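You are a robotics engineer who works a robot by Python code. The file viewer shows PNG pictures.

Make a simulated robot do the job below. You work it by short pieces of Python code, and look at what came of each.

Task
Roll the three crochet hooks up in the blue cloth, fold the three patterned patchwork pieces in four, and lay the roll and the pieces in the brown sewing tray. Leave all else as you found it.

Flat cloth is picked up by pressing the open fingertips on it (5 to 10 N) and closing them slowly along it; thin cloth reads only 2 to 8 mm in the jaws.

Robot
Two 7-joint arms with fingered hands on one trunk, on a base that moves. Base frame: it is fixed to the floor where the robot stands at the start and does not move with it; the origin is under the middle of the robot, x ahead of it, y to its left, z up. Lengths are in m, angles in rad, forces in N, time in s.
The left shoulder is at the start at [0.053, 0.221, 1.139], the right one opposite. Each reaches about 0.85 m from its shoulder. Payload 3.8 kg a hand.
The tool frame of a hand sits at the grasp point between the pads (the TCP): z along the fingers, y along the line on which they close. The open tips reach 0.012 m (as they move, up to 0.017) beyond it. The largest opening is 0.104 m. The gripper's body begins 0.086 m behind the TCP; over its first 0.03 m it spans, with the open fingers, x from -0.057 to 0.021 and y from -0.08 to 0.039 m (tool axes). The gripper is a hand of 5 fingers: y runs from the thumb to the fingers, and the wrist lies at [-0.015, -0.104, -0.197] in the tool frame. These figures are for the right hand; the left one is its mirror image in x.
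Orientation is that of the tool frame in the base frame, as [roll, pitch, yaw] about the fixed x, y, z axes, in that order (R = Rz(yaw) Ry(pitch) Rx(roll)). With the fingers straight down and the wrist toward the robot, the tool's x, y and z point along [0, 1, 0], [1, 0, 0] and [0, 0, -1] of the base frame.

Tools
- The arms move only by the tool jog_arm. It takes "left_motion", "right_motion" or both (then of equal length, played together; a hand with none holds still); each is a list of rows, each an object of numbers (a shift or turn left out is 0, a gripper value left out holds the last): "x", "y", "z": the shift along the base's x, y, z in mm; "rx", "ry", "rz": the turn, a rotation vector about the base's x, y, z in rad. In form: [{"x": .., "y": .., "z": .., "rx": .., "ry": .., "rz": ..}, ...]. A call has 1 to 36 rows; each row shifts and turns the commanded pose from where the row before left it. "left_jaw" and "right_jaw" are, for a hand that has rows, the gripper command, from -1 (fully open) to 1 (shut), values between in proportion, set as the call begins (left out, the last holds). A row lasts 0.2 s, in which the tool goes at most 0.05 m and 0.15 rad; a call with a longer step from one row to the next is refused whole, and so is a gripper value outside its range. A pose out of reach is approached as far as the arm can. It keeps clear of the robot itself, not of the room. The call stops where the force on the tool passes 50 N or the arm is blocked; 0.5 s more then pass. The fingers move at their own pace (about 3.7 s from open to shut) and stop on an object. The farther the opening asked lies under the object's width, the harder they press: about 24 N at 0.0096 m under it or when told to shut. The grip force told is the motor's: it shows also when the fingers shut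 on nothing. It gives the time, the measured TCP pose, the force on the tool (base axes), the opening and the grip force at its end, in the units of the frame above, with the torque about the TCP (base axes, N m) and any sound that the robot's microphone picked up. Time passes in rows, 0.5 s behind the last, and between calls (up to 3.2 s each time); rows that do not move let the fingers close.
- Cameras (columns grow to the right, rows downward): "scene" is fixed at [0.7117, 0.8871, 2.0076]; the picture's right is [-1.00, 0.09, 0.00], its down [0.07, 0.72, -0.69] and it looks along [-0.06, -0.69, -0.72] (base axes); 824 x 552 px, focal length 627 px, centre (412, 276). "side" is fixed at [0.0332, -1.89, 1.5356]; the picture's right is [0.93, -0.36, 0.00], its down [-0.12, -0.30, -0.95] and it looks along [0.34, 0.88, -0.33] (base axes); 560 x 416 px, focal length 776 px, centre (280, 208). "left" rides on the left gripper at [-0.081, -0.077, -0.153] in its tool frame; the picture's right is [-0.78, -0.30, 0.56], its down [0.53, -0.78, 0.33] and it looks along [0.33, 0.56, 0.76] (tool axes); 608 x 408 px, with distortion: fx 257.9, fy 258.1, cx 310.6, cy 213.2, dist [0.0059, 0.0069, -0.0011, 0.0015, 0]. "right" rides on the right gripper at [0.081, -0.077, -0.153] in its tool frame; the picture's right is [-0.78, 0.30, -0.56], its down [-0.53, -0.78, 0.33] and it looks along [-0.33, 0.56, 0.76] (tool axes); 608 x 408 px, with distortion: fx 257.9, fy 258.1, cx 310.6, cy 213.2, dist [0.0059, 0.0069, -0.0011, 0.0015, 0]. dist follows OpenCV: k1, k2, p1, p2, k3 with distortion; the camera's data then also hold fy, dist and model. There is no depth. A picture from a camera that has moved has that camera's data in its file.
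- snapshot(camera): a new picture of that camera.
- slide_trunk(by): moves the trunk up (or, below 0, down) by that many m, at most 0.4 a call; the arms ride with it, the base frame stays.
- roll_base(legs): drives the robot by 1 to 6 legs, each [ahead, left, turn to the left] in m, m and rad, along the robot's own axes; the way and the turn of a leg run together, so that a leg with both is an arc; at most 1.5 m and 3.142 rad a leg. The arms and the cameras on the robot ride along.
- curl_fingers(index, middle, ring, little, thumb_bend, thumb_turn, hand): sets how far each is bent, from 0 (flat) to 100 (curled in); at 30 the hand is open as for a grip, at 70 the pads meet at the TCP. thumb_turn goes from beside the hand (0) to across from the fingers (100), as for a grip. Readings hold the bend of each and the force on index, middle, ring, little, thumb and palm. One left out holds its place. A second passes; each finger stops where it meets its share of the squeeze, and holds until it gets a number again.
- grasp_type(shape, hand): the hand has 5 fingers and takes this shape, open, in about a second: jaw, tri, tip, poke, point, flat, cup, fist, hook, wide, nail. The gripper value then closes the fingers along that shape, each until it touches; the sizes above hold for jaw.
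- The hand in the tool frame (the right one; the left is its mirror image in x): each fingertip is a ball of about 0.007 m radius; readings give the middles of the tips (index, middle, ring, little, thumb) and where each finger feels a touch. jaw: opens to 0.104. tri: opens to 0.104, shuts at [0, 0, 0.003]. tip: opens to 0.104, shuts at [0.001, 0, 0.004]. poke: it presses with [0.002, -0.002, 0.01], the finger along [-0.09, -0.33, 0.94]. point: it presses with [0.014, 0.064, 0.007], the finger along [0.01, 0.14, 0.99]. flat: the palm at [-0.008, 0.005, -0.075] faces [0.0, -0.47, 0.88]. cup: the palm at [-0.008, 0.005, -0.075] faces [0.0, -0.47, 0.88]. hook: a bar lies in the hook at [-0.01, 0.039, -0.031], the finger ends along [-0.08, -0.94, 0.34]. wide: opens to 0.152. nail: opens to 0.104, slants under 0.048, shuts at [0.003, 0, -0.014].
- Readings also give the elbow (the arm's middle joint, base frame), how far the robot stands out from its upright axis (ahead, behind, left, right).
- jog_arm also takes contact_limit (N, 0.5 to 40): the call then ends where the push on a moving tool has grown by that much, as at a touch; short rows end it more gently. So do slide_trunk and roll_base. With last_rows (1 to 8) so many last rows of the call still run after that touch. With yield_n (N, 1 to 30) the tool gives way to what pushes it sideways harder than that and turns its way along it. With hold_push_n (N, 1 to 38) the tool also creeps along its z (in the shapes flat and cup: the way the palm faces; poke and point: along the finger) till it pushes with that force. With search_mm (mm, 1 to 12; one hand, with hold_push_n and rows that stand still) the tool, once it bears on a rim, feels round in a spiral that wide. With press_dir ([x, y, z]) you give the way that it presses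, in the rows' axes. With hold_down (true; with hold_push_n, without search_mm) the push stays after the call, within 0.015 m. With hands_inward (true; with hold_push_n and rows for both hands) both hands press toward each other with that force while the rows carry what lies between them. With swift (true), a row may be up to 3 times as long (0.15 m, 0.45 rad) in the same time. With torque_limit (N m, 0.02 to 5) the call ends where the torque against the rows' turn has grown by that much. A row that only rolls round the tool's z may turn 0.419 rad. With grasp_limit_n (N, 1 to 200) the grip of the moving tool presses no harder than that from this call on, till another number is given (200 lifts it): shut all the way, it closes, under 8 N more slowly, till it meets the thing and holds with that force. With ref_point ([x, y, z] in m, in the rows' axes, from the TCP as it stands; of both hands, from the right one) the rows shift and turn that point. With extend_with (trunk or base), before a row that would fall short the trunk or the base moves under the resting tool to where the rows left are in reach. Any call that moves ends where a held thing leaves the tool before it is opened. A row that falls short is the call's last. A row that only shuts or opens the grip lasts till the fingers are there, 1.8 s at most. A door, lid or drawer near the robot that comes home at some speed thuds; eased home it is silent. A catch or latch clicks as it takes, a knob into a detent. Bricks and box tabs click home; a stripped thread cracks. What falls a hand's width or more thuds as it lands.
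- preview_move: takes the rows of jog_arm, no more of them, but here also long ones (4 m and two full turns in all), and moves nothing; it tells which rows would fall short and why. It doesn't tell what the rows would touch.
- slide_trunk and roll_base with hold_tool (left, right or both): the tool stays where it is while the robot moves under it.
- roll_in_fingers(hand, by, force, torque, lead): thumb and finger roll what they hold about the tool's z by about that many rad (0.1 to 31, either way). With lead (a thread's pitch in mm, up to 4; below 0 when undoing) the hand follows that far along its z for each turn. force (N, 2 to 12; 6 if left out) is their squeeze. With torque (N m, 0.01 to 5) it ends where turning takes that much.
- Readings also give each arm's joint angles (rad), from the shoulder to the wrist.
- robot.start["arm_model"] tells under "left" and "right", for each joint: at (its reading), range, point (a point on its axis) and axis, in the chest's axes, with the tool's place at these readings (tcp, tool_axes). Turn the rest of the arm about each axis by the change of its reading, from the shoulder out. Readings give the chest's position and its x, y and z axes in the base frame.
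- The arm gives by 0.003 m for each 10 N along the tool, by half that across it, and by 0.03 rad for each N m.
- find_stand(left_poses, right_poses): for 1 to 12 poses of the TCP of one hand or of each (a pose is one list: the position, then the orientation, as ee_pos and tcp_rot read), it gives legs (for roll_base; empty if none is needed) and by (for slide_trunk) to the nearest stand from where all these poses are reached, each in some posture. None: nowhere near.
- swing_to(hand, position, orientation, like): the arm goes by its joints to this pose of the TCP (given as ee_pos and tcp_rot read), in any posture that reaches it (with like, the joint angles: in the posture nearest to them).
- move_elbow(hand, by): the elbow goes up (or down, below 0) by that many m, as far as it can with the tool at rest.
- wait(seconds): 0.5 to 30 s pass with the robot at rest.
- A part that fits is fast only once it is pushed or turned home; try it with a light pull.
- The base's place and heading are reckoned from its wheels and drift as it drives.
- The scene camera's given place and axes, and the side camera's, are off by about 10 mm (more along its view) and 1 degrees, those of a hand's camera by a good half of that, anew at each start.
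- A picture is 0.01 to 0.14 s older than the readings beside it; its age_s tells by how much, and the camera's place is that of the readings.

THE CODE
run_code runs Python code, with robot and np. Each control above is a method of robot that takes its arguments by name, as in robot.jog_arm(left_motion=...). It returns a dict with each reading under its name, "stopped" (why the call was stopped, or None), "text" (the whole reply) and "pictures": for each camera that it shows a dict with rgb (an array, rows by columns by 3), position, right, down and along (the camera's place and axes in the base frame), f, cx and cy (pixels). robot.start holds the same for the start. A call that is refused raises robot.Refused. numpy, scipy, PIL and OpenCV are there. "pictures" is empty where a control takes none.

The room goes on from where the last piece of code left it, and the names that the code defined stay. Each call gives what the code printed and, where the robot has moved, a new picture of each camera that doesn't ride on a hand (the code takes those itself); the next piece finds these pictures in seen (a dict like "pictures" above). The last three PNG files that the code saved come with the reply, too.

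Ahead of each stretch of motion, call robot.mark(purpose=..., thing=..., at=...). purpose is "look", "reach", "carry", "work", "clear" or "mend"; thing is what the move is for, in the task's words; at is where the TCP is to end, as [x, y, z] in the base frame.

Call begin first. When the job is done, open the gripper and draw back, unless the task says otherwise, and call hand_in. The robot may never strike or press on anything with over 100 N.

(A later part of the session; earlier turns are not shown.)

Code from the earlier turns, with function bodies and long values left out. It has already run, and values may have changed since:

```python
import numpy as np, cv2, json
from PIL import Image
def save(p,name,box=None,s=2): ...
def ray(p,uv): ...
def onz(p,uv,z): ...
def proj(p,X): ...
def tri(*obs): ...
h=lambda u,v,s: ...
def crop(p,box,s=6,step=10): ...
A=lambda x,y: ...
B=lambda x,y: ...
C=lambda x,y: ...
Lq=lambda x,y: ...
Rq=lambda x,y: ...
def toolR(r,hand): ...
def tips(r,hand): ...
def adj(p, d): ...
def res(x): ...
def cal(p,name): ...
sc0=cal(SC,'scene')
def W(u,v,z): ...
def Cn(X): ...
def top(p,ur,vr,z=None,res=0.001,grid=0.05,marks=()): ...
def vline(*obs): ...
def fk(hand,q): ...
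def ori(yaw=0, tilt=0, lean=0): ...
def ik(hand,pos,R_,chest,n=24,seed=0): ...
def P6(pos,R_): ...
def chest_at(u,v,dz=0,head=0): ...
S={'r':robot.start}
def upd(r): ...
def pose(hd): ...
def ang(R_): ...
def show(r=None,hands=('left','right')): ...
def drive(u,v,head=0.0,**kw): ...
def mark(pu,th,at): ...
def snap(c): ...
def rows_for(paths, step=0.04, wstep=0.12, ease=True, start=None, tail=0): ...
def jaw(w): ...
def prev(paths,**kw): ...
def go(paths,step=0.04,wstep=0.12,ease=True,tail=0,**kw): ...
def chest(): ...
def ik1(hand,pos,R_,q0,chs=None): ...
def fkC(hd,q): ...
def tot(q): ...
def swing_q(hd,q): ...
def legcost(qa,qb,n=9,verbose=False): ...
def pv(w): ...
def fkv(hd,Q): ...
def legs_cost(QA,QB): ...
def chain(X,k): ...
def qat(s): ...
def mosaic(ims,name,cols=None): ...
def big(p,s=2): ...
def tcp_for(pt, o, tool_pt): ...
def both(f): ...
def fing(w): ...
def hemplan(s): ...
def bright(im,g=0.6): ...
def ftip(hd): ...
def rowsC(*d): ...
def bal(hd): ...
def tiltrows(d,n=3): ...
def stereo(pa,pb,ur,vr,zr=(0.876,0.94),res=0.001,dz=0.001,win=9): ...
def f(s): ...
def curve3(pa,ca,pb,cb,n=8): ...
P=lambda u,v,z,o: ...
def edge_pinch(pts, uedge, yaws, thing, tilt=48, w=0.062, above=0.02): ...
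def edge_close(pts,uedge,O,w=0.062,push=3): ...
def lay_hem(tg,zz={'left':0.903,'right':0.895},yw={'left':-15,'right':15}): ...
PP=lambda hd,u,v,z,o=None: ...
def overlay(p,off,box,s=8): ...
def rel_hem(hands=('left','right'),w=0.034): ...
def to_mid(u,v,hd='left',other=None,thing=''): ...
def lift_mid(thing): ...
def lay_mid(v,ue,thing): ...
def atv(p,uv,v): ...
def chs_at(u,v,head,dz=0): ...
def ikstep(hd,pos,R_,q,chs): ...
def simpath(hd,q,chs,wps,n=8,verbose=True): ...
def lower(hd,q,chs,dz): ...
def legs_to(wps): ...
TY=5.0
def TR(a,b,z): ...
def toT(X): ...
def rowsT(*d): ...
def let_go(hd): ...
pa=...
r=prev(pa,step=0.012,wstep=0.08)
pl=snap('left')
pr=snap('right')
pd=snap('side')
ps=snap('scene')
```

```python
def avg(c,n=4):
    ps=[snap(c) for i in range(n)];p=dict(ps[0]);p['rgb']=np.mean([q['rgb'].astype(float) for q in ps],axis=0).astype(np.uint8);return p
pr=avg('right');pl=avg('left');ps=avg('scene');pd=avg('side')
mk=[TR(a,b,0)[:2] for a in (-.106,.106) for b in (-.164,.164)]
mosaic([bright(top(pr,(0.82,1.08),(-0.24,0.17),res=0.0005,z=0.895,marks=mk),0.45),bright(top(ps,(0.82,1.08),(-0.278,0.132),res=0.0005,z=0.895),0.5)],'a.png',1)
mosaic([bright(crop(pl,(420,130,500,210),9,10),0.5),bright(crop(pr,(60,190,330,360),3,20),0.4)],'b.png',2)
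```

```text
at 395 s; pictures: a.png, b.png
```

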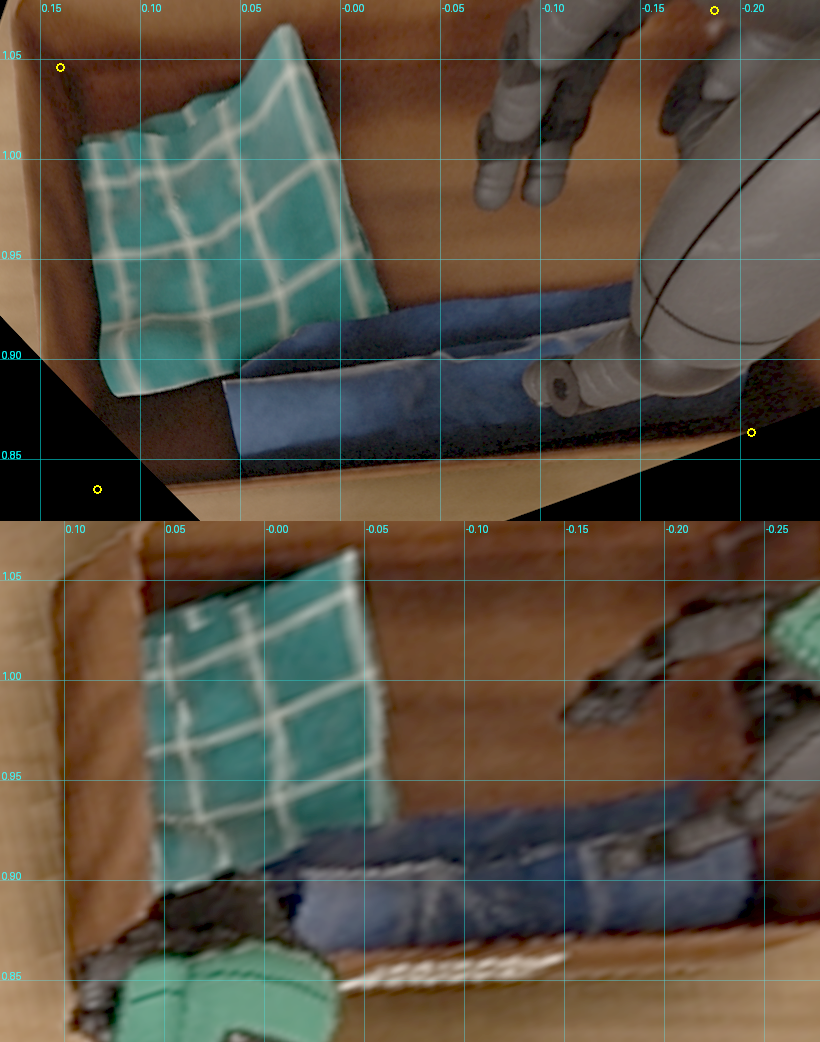

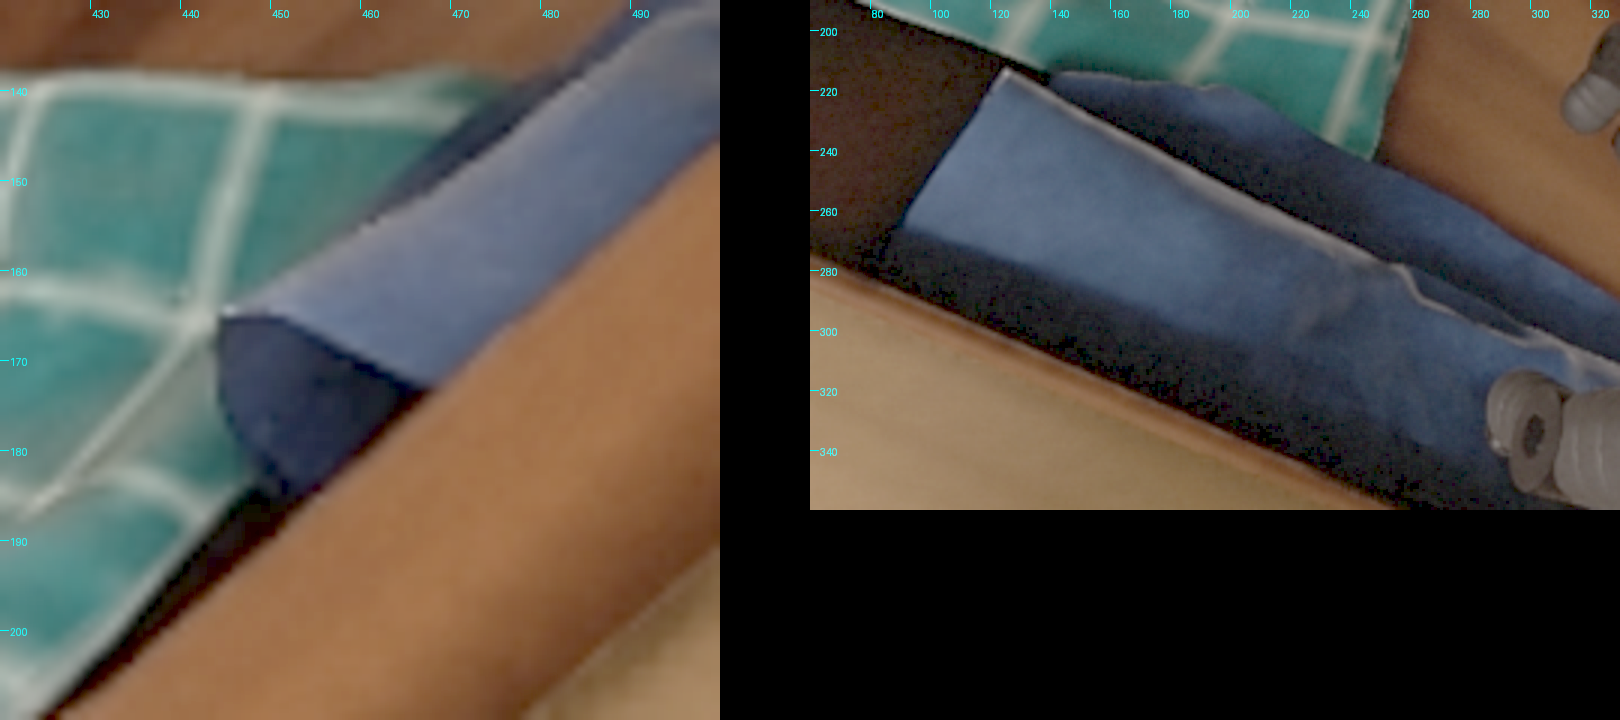

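```python
for bu_ in (0.05,):
    c=chs_at(bu_,0.238,0.0);print(bu_,Cn(c[0]))
    du,dv=0.215-bu_,-0.018-0.238
    for hd,v,y in (('left',0.368,-6),('right',0.108,6)):
        q=simpath(hd,S['r'][hd+'_joint angles'],chest(),[('pre',(0.53+du,v+dv,0.985),(y,38,0))])
        simpath(hd,q,c,[('hover',(0.525,v,0.93),(y,48,0)),('pinch',(0.535,v,0.87),(y,50,0)),('closed',(0.545,v,0.90),(y,50,0)),('lift',(0.57,v,0.97),(y,40,0)),('top',(0.63,v,1.05),(y,20,0))])
mosaic([top(ps,(0.48,0.72),(-0.05,0.46),res=0.0005,z=0.895),bright(crop(pd,(190,150,280,230),8,10),0.6)],'a.png',1)
top(sc0,(0.5,0.9),(0.4,0.8),res=0.001,z=0.883).save('b.png')
```

```text
0.05 [0.061 0.236 1.166]
  l pre      err 0.000 elb [0.33 0.41 0.96] maxv 0.46 q [ 0.34  0.83 -0.58  2.5  -0.15 -1.16  0.97]
  l hover    err 0.000 elb [0.11 0.66 0.95] maxv 0.67 q [ 0.04  0.83 -0.6   2.4  -0.7  -0.88  1.27]
  l pinch    err 0.000 elb [0.09 0.64 0.93] maxv 0.66 q [-0.02  0.75 -0.62  2.21 -0.98 -0.74  1.47]
  l closed   err 0.000 elb [0.11 0.65 0.94] maxv 0.65 q [ 0.05  0.77 -0.61  2.26 -0.84 -0.78  1.37]
  l lift     err 0.000 elb [0.18 0.66 0.96] maxv 0.66 q [ 0.37  0.81 -0.6   2.36 -0.2  -1.05  1.  ]
  l top      err 0.000 elb [0.3  0.61 1.01] maxv 0.65 q [ 0.94  0.6  -0.58  2.05  0.45 -1.49  0.67]
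  r pre      err 0.004 elb [ 0.36 -0.48  1.01] maxv -0.29 q [ 0.53  1.02 -0.77  2.51 -0.15 -1.21  1.2 ]
  r hover    err 0.000 elb [ 0.15 -0.22  0.99] maxv -0.22 q [ 0.32  1.   -0.88  2.4  -0.7  -1.03  1.46]
  r pinch    err 0.000 elb [ 0.14 -0.2   0.97] maxv -0.20 q [ 0.26  0.92 -0.93  2.21 -0.95 -0.95  1.64]
  r closed   err 0.000 elb [ 0.15 -0.21  0.98] maxv -0.20 q [ 0.31  0.94 -0.9   2.26 -0.83 -0.96  1.56]
  r lift     err 0.000 elb [ 0.2  -0.21  1.  ] maxv -0.21 q [ 0.58  0.94 -0.82  2.36 -0.2  -1.1   1.2 ]
  r top      err 0.000 elb [ 0.3  -0.16  1.04] maxv -0.16 q [ 1.07  0.72 -0.74  2.05  0.53 -1.43  0.8 ]
at 395 s; pictures: a.png, b.png
```

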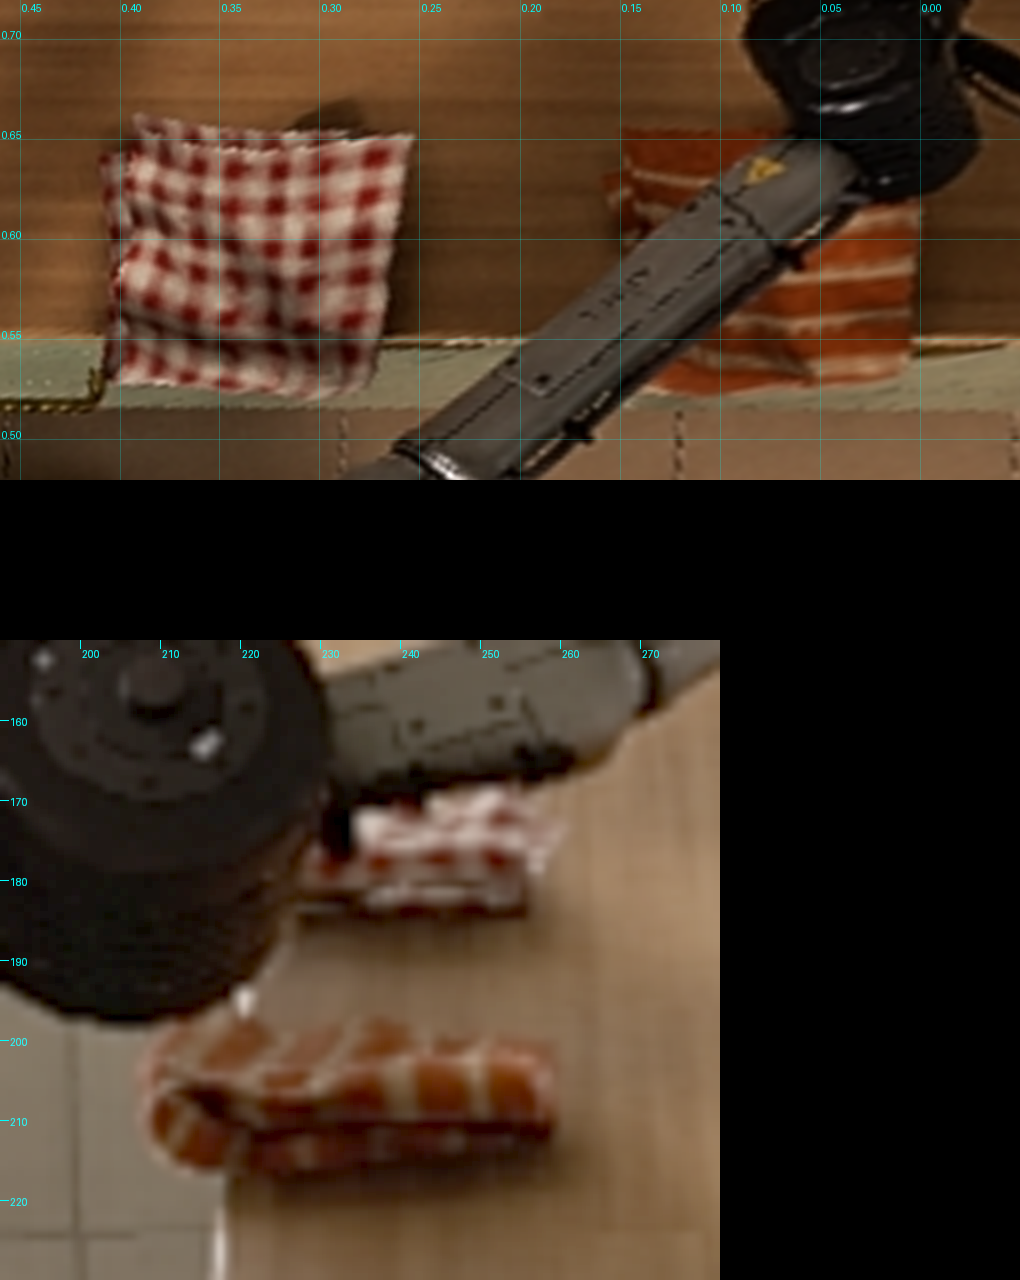

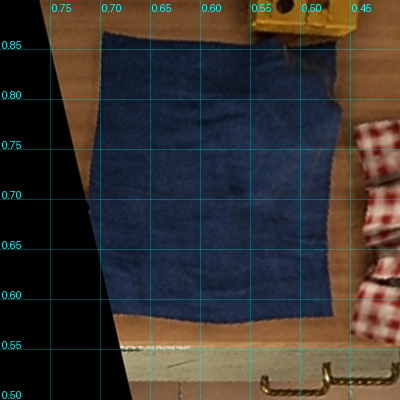

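```python
show()
```

```text
t 395.1 stopped: None base [ 0.215 -0.018] 0.014
  left [0.7696, 0.2201, 1.022] yaw/tilt/lean [-14.9  28.1   0.2] F [-0.3 -0.2  0. ] open 0.0527 grip 0.1 ff [0.1, 0.1, 0.0, 0.0, 0.0, 0.0] elb [0.34 0.47 1.06] q [ 0.57  1.16 -0.37  2.17  0.77 -0.85  0.59]
  right [0.9127, -0.0633, 0.9622] yaw/tilt/lean [ 6.2 -4.7 -0.3] F [ 0.3 -0.2 -0.2] open 0.0543 grip 0.0 ff [0.0, 0.0, 0.1, 0.0, 0.1, 0.1] elb [ 0.55 -0.25  1.09] q [ 1.37  0.12 -0.84  0.94  0.61 -1.38  0.48]
at 395 s; pictures: none, as the robot has not moved
```

```python
ps=avg('scene');pd=avg('side');pr=snap('right');pl=snap('left')
bright(big(ps,2) if False else Image.fromarray(ps['rgb']).resize((1648,1104),Image.BICUBIC),0.7).save('a.png')
bright(top(ps,(0.45,1.15),(-0.5,0.6),res=0.001),0.7).save('b.png')
mosaic([bright(Image.fromarray(pl['rgb']),0.7),bright(Image.fromarray(pr['rgb']),0.7),bright(Image.fromarray(pd['rgb']),0.7)],'c.png',2)
```

```text
at 395 s; pictures: a.png, b.png, c.png
```

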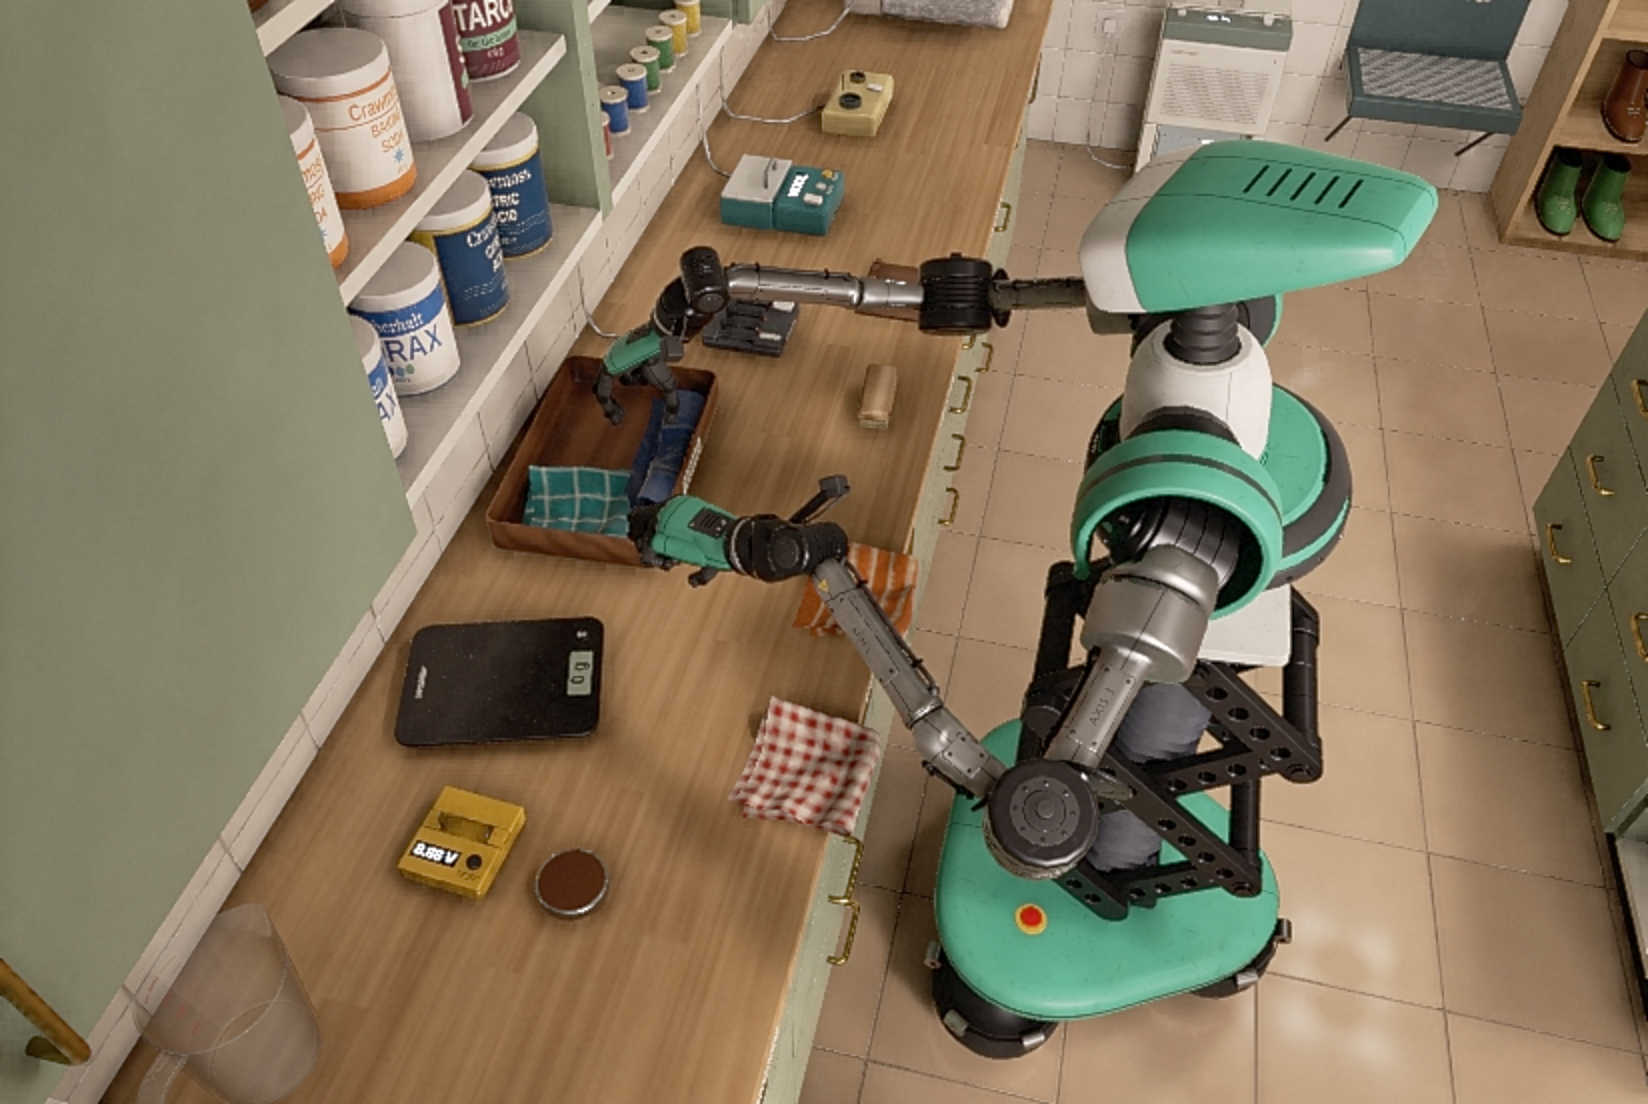

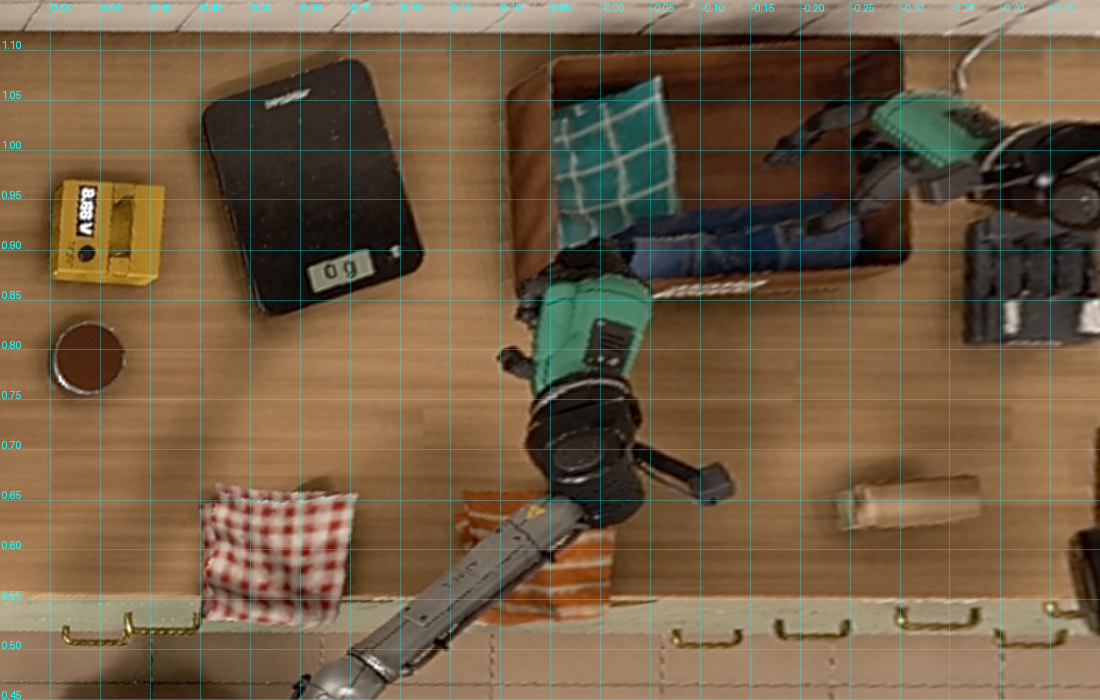

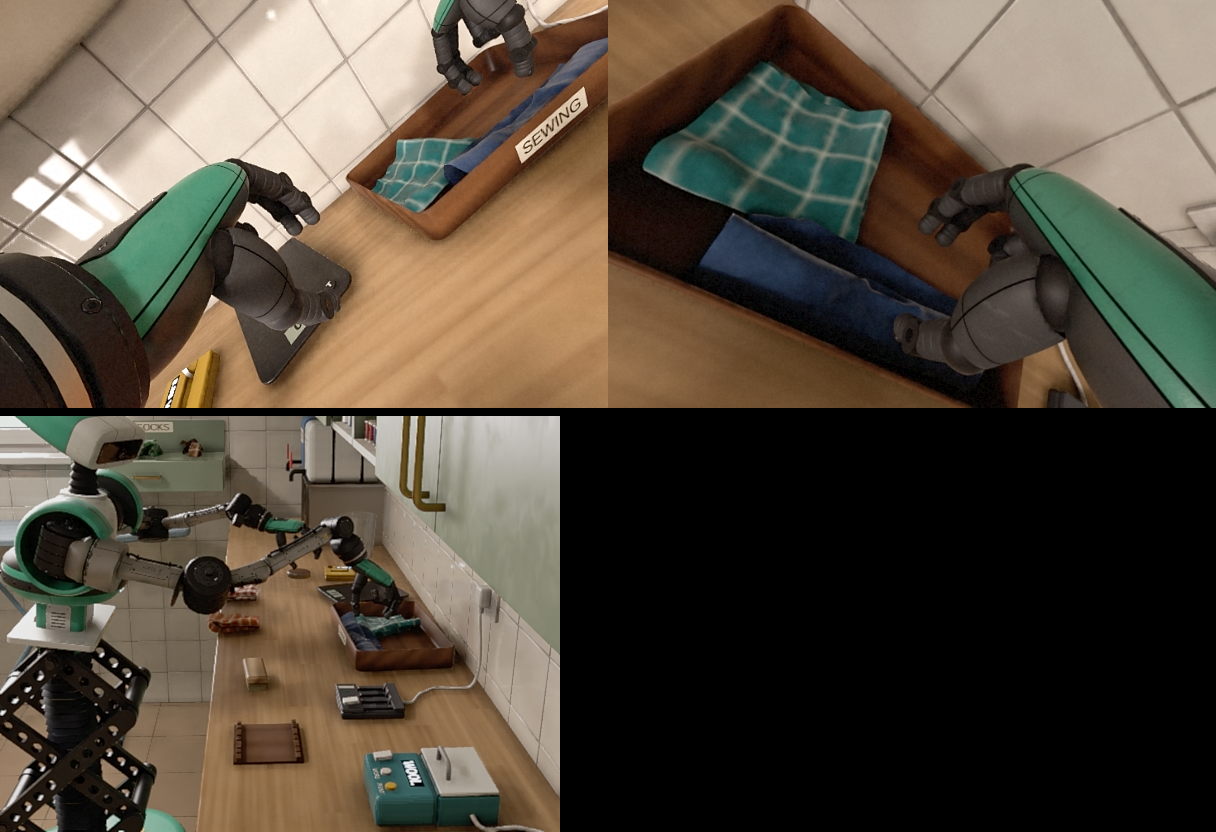

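```python
pr=avg('right',6)
bright(crop(pr,(20,140,440,408),3,20),0.5).save('a.png')
bright(crop(pd,(320,170,470,270),8,10),0.55).save('b.png')
bright(crop(ps,(230,160,380,300),7,10),0.55).save('c.png')
```

```text
at 395 s; pictures: a.png, b.png, c.png
```

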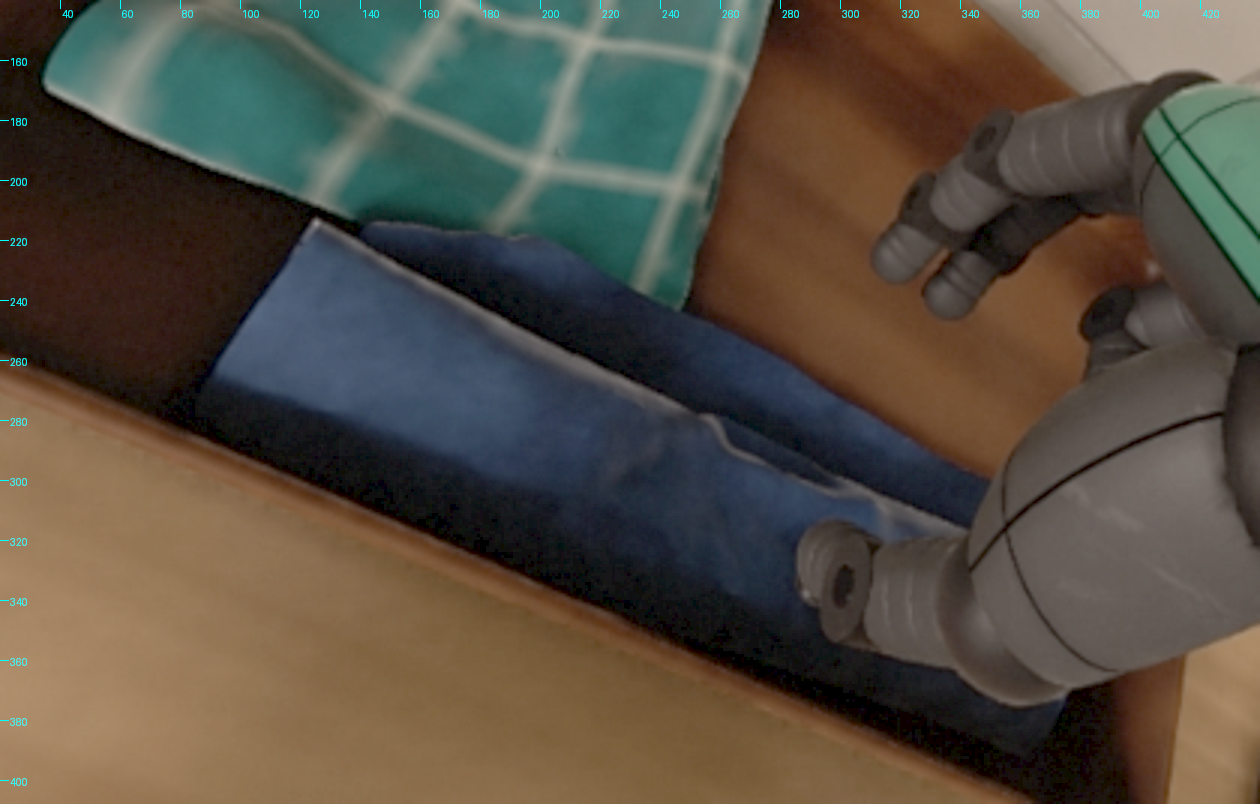

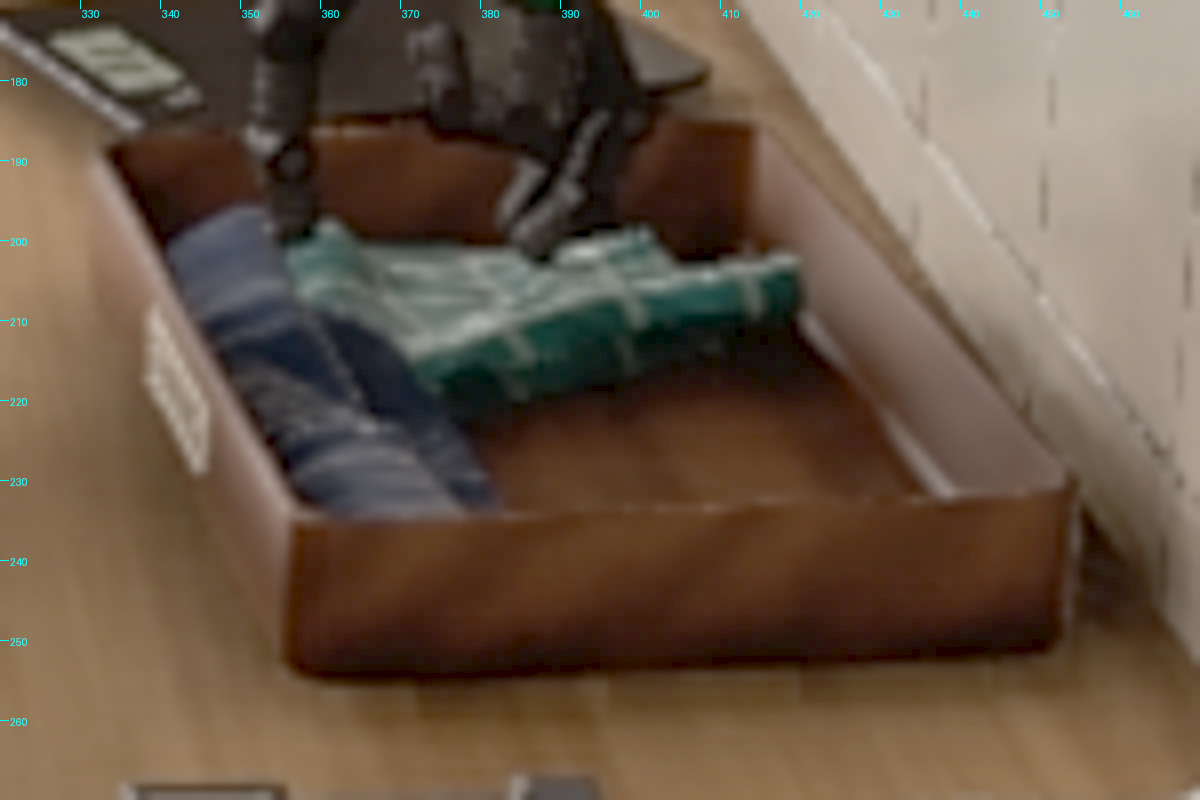

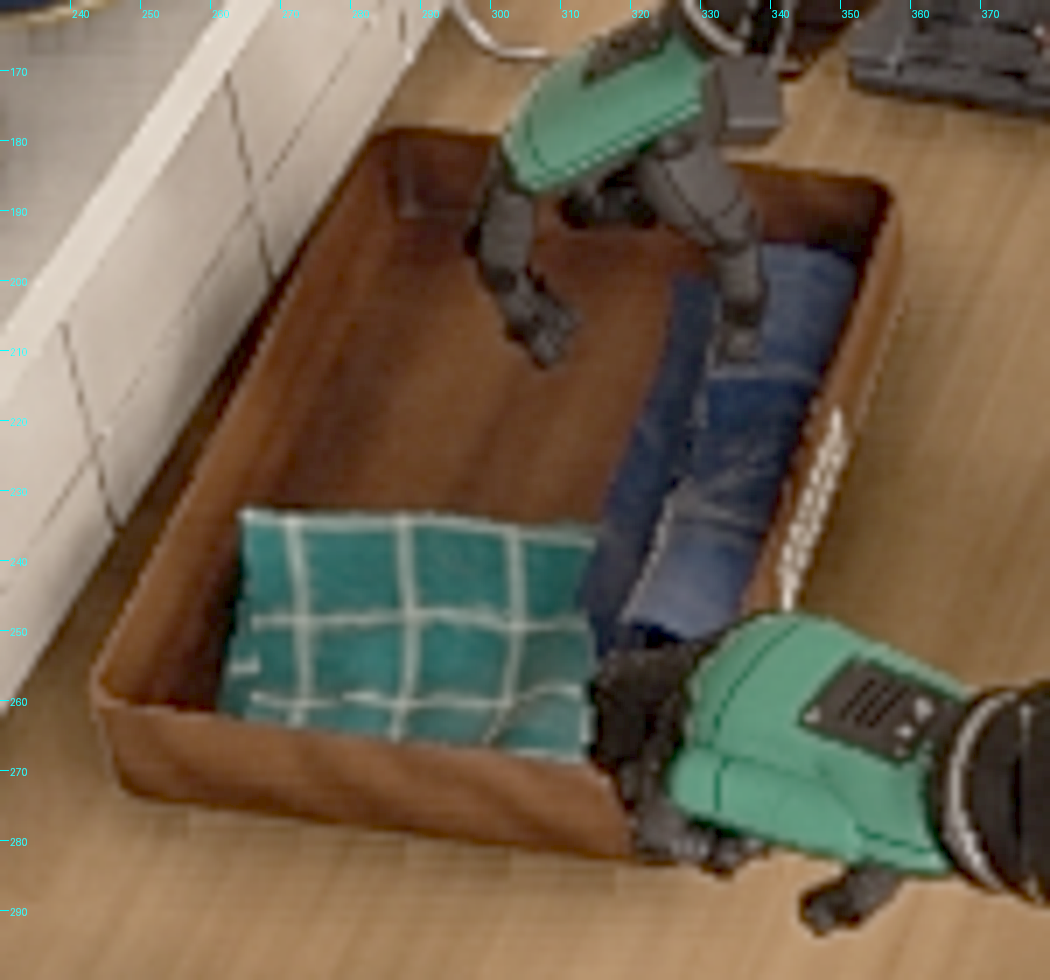

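```python
paths={'left':[((0.76,0.19,1.02),(-12,31,0)),((0.728,0.112,0.99),(-6,38,0))],'right':[((0.87,-0.085,1.0),(6,6,0)),((0.728,-0.148,0.99),(6,38,0))]}
prev(paths)
O={'left':(-6,52,0),'right':(6,52,0)}
for hd,vv in (('left',0.37),('right',0.11)):
    q=np.array(S['r'][hd+'_joint angles'])
    q=simpath(hd,q,chest(),[('p%d'%i,a[0],a[1]) for i,a in enumerate(paths[hd])])
    c=chs_at(0.045,0.238,0)
    q=simpath(hd,q,c,[('over',PP(hd,0.535,vv,0.95)[0],O[hd]),('down',PP(hd,0.535,vv,0.925)[0],O[hd]),('pinch',PP(hd,0.556,vv,0.895)[0],O[hd]),('lift',(0.56,vv,0.96),(O[hd][0],42,0)),('lift',(0.58,vv,1.05),(O[hd][0],22,0))])
```

```text
8 rows: every row is in reach
left fingertips at the last pose, as now bent (base frame): [[0.748, -0.145, 1.007], [0.756, -0.129, 1.007], [0.701, -0.086, 1.029], [0.701, -0.073, 1.034], [0.703, -0.115, 0.966]]
right fingertips at the last pose, as now bent (base frame): [[0.673, -0.37, 1.008], [0.669, -0.387, 1.008], [0.599, -0.388, 1.03], [0.592, -0.398, 1.034], [0.618, -0.366, 0.967]]
  l p0       err 0.000 elb [0.34 0.45 1.03] maxv 0.47 q [ 0.54  1.07 -0.39  2.26  0.53 -0.94  0.74]
  l p1       err 0.000 elb [0.35 0.4  0.96] maxv 0.45 q [ 0.44  0.78 -0.59  2.4  -0.09 -1.14  0.93]
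  l over     err 0.000 elb [0.08 0.66 0.95] maxv 0.66 q [-0.07  0.83 -0.57  2.39 -0.91 -0.81  1.4 ]
  l down     err 0.000 elb [0.07 0.66 0.95] maxv 0.66 q [-0.1   0.8  -0.58  2.33 -1.01 -0.78  1.48]
  l pinch    err 0.000 elb [0.08 0.64 0.93] maxv 0.65 q [-0.05  0.74 -0.6   2.19 -1.08 -0.71  1.55]
  l lift     err 0.000 elb [0.16 0.66 0.96] maxv 0.66 q [ 0.3   0.82 -0.59  2.37 -0.29 -0.99  1.05]
  l lift     err 0.000 elb [0.27 0.63 1.  ] maxv 0.66 q [ 0.84  0.67 -0.54  2.25  0.42 -1.53  0.73]
  r p0       err 0.000 elb [ 0.53 -0.32  1.05] maxv -0.26 q [ 1.22  0.35 -0.81  1.49  0.54 -1.45  0.64]
  r p1       err 0.000 elb [ 0.37 -0.47  1.  ] maxv -0.34 q [ 0.58  0.95 -0.75  2.42 -0.08 -1.17  1.13]
  r over     err 0.000 elb [ 0.13 -0.22  0.98] maxv -0.21 q [ 0.21  0.99 -0.86  2.39 -0.9  -1.01  1.55]
  r down     err 0.000 elb [ 0.13 -0.21  0.98] maxv -0.21 q [ 0.19  0.96 -0.89  2.32 -0.98 -0.98  1.62]
  r pinch    err 0.000 elb [ 0.13 -0.2   0.96] maxv -0.20 q [ 0.21  0.9  -0.91  2.19 -1.04 -0.92  1.68]
  r lift     err 0.000 elb [ 0.18 -0.21  0.99] maxv -0.20 q [ 0.5   0.93 -0.8   2.36 -0.31 -1.06  1.22]
  r lift     err 0.000 elb [ 0.28 -0.17  1.03] maxv -0.17 q [ 0.97  0.77 -0.69  2.24  0.48 -1.49  0.85]
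at 395 s; pictures: scene, side
```

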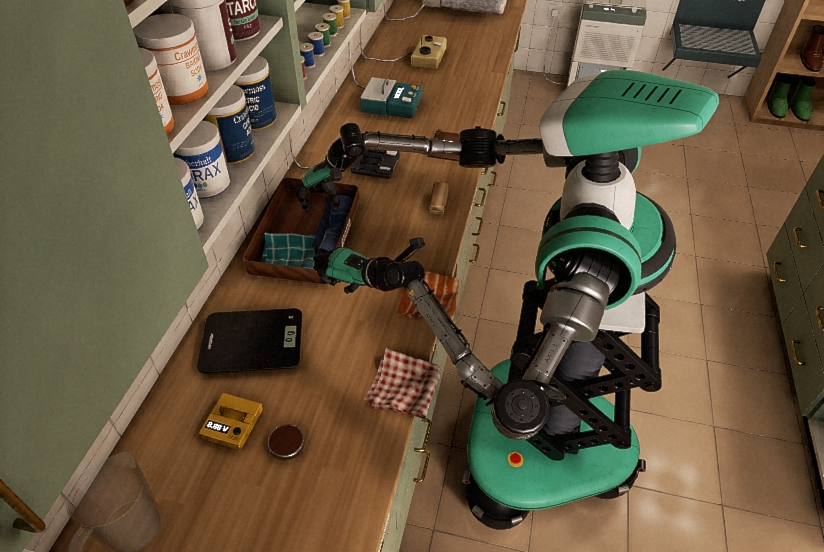

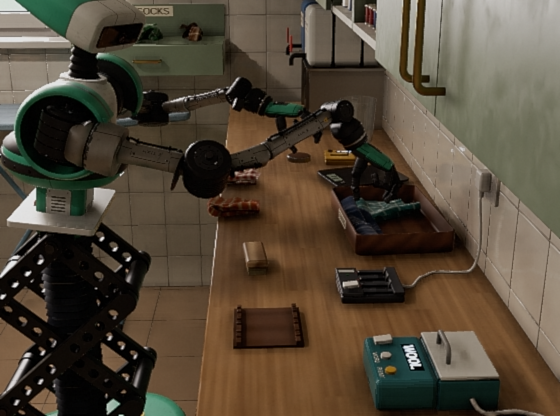

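```python
mark('reach','red and orange patchwork pieces',(0.56,0.37,0.99))
go(paths,step=0.04,left_jaw=jaw(0.062),right_jaw=jaw(0.062))
show()
drive(0.045,0.238,0.0);show()
pr=snap('right');pl=snap('left')
mosaic([bright(big(pl,1.5),0.7),bright(big(pr,1.5),0.7)],'a.png',2)
```

```text
t 397.2 stopped: None base [ 0.215 -0.018] 0.014
  left [0.7277, 0.1118, 0.9902] yaw/tilt/lean [-6.1 38.1  0. ] F [-0.2  0.2 -0.2] open 0.0621 grip 0.0 ff [0.0, 0.0, 0.0, 0.0, 0.1, 0.0] elb [0.35 0.4  0.96] q [ 0.45  0.8  -0.6   2.4  -0.09 -1.13  0.95]
  right [0.7276, -0.1481, 0.991] yaw/tilt/lean [ 6.  37.7  0.4] F [0.1 0.7 0. ] open 0.0618 grip 0.1 ff [0.0, 0.1, 0.0, 0.1, 0.0, 0.0] elb [ 0.37 -0.47  1.01] q [ 0.6   0.96 -0.75  2.42 -0.07 -1.17  1.14]
t 400.1 stopped: None base [0.049 0.234] 0.008
  left [0.5588, 0.3621, 0.9902] yaw/tilt/lean [-6.7 37.9 -0.2] F [-0.1 -0.  -0.1] open 0.0621 grip 0.0 ff [0.0, 0.1, 0.1, 0.0, 0.0, 0.0] elb [0.19 0.66 0.97] q [ 0.45  0.8  -0.6   2.4  -0.08 -1.14  0.94]
  right [0.5555, 0.1026, 0.9902] yaw/tilt/lean [ 5.3 37.6  0.3] F [-0.   0.4 -0.2] open 0.0618 grip 0.1 ff [0.1, 0.1, 0.0, 0.0, 0.0, 0.0] elb [ 0.2  -0.21  1.01] q [ 0.59  0.96 -0.75  2.42 -0.07 -1.17  1.14]
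at 400 s; pictures: scene, side, a.png
```

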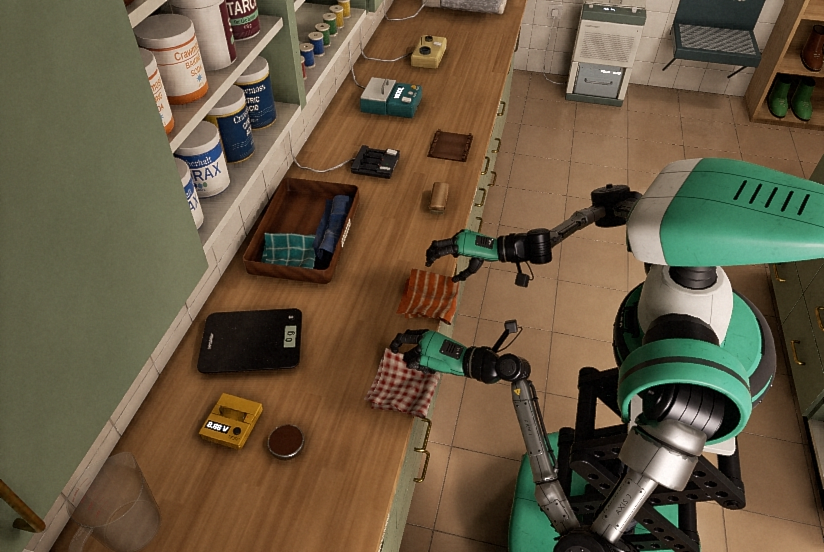

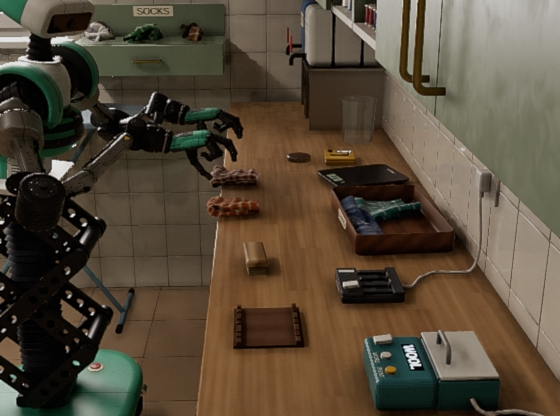

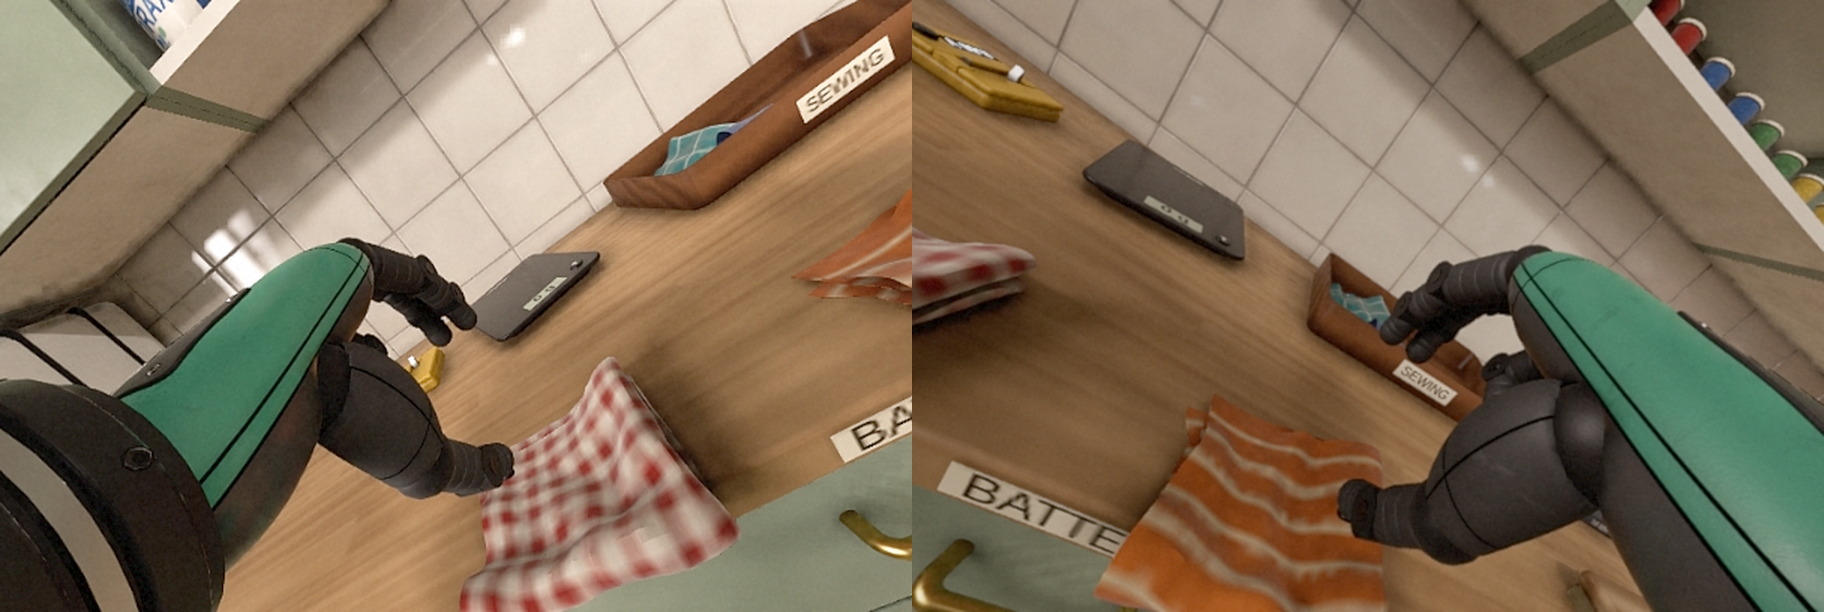

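```python
pl=avg('left');pr=avg('right');ps=avg('scene');pd=avg('side')
mosaic([bright(top(pl,(0.46,0.72),(0.05,0.47),res=0.0005,z=0.88),0.6),bright(top(pr,(0.46,0.72),(-0.03,0.39),res=0.0005,z=0.88),0.6),
        bright(top(pl,(0.46,0.72),(0.05,0.47),res=0.0005,z=0.90),0.6),bright(top(pr,(0.46,0.72),(-0.03,0.39),res=0.0005,z=0.90),0.6)],'a.png',2)
overlay(ps,(0.004,-0.038),(360,220,520,430),5).save('b.png')
overlay(pd,(0.004,-0.038),(160,95,290,235),7).save('c.png')
```

```text
at 400 s; pictures: a.png, b.png, c.png
```

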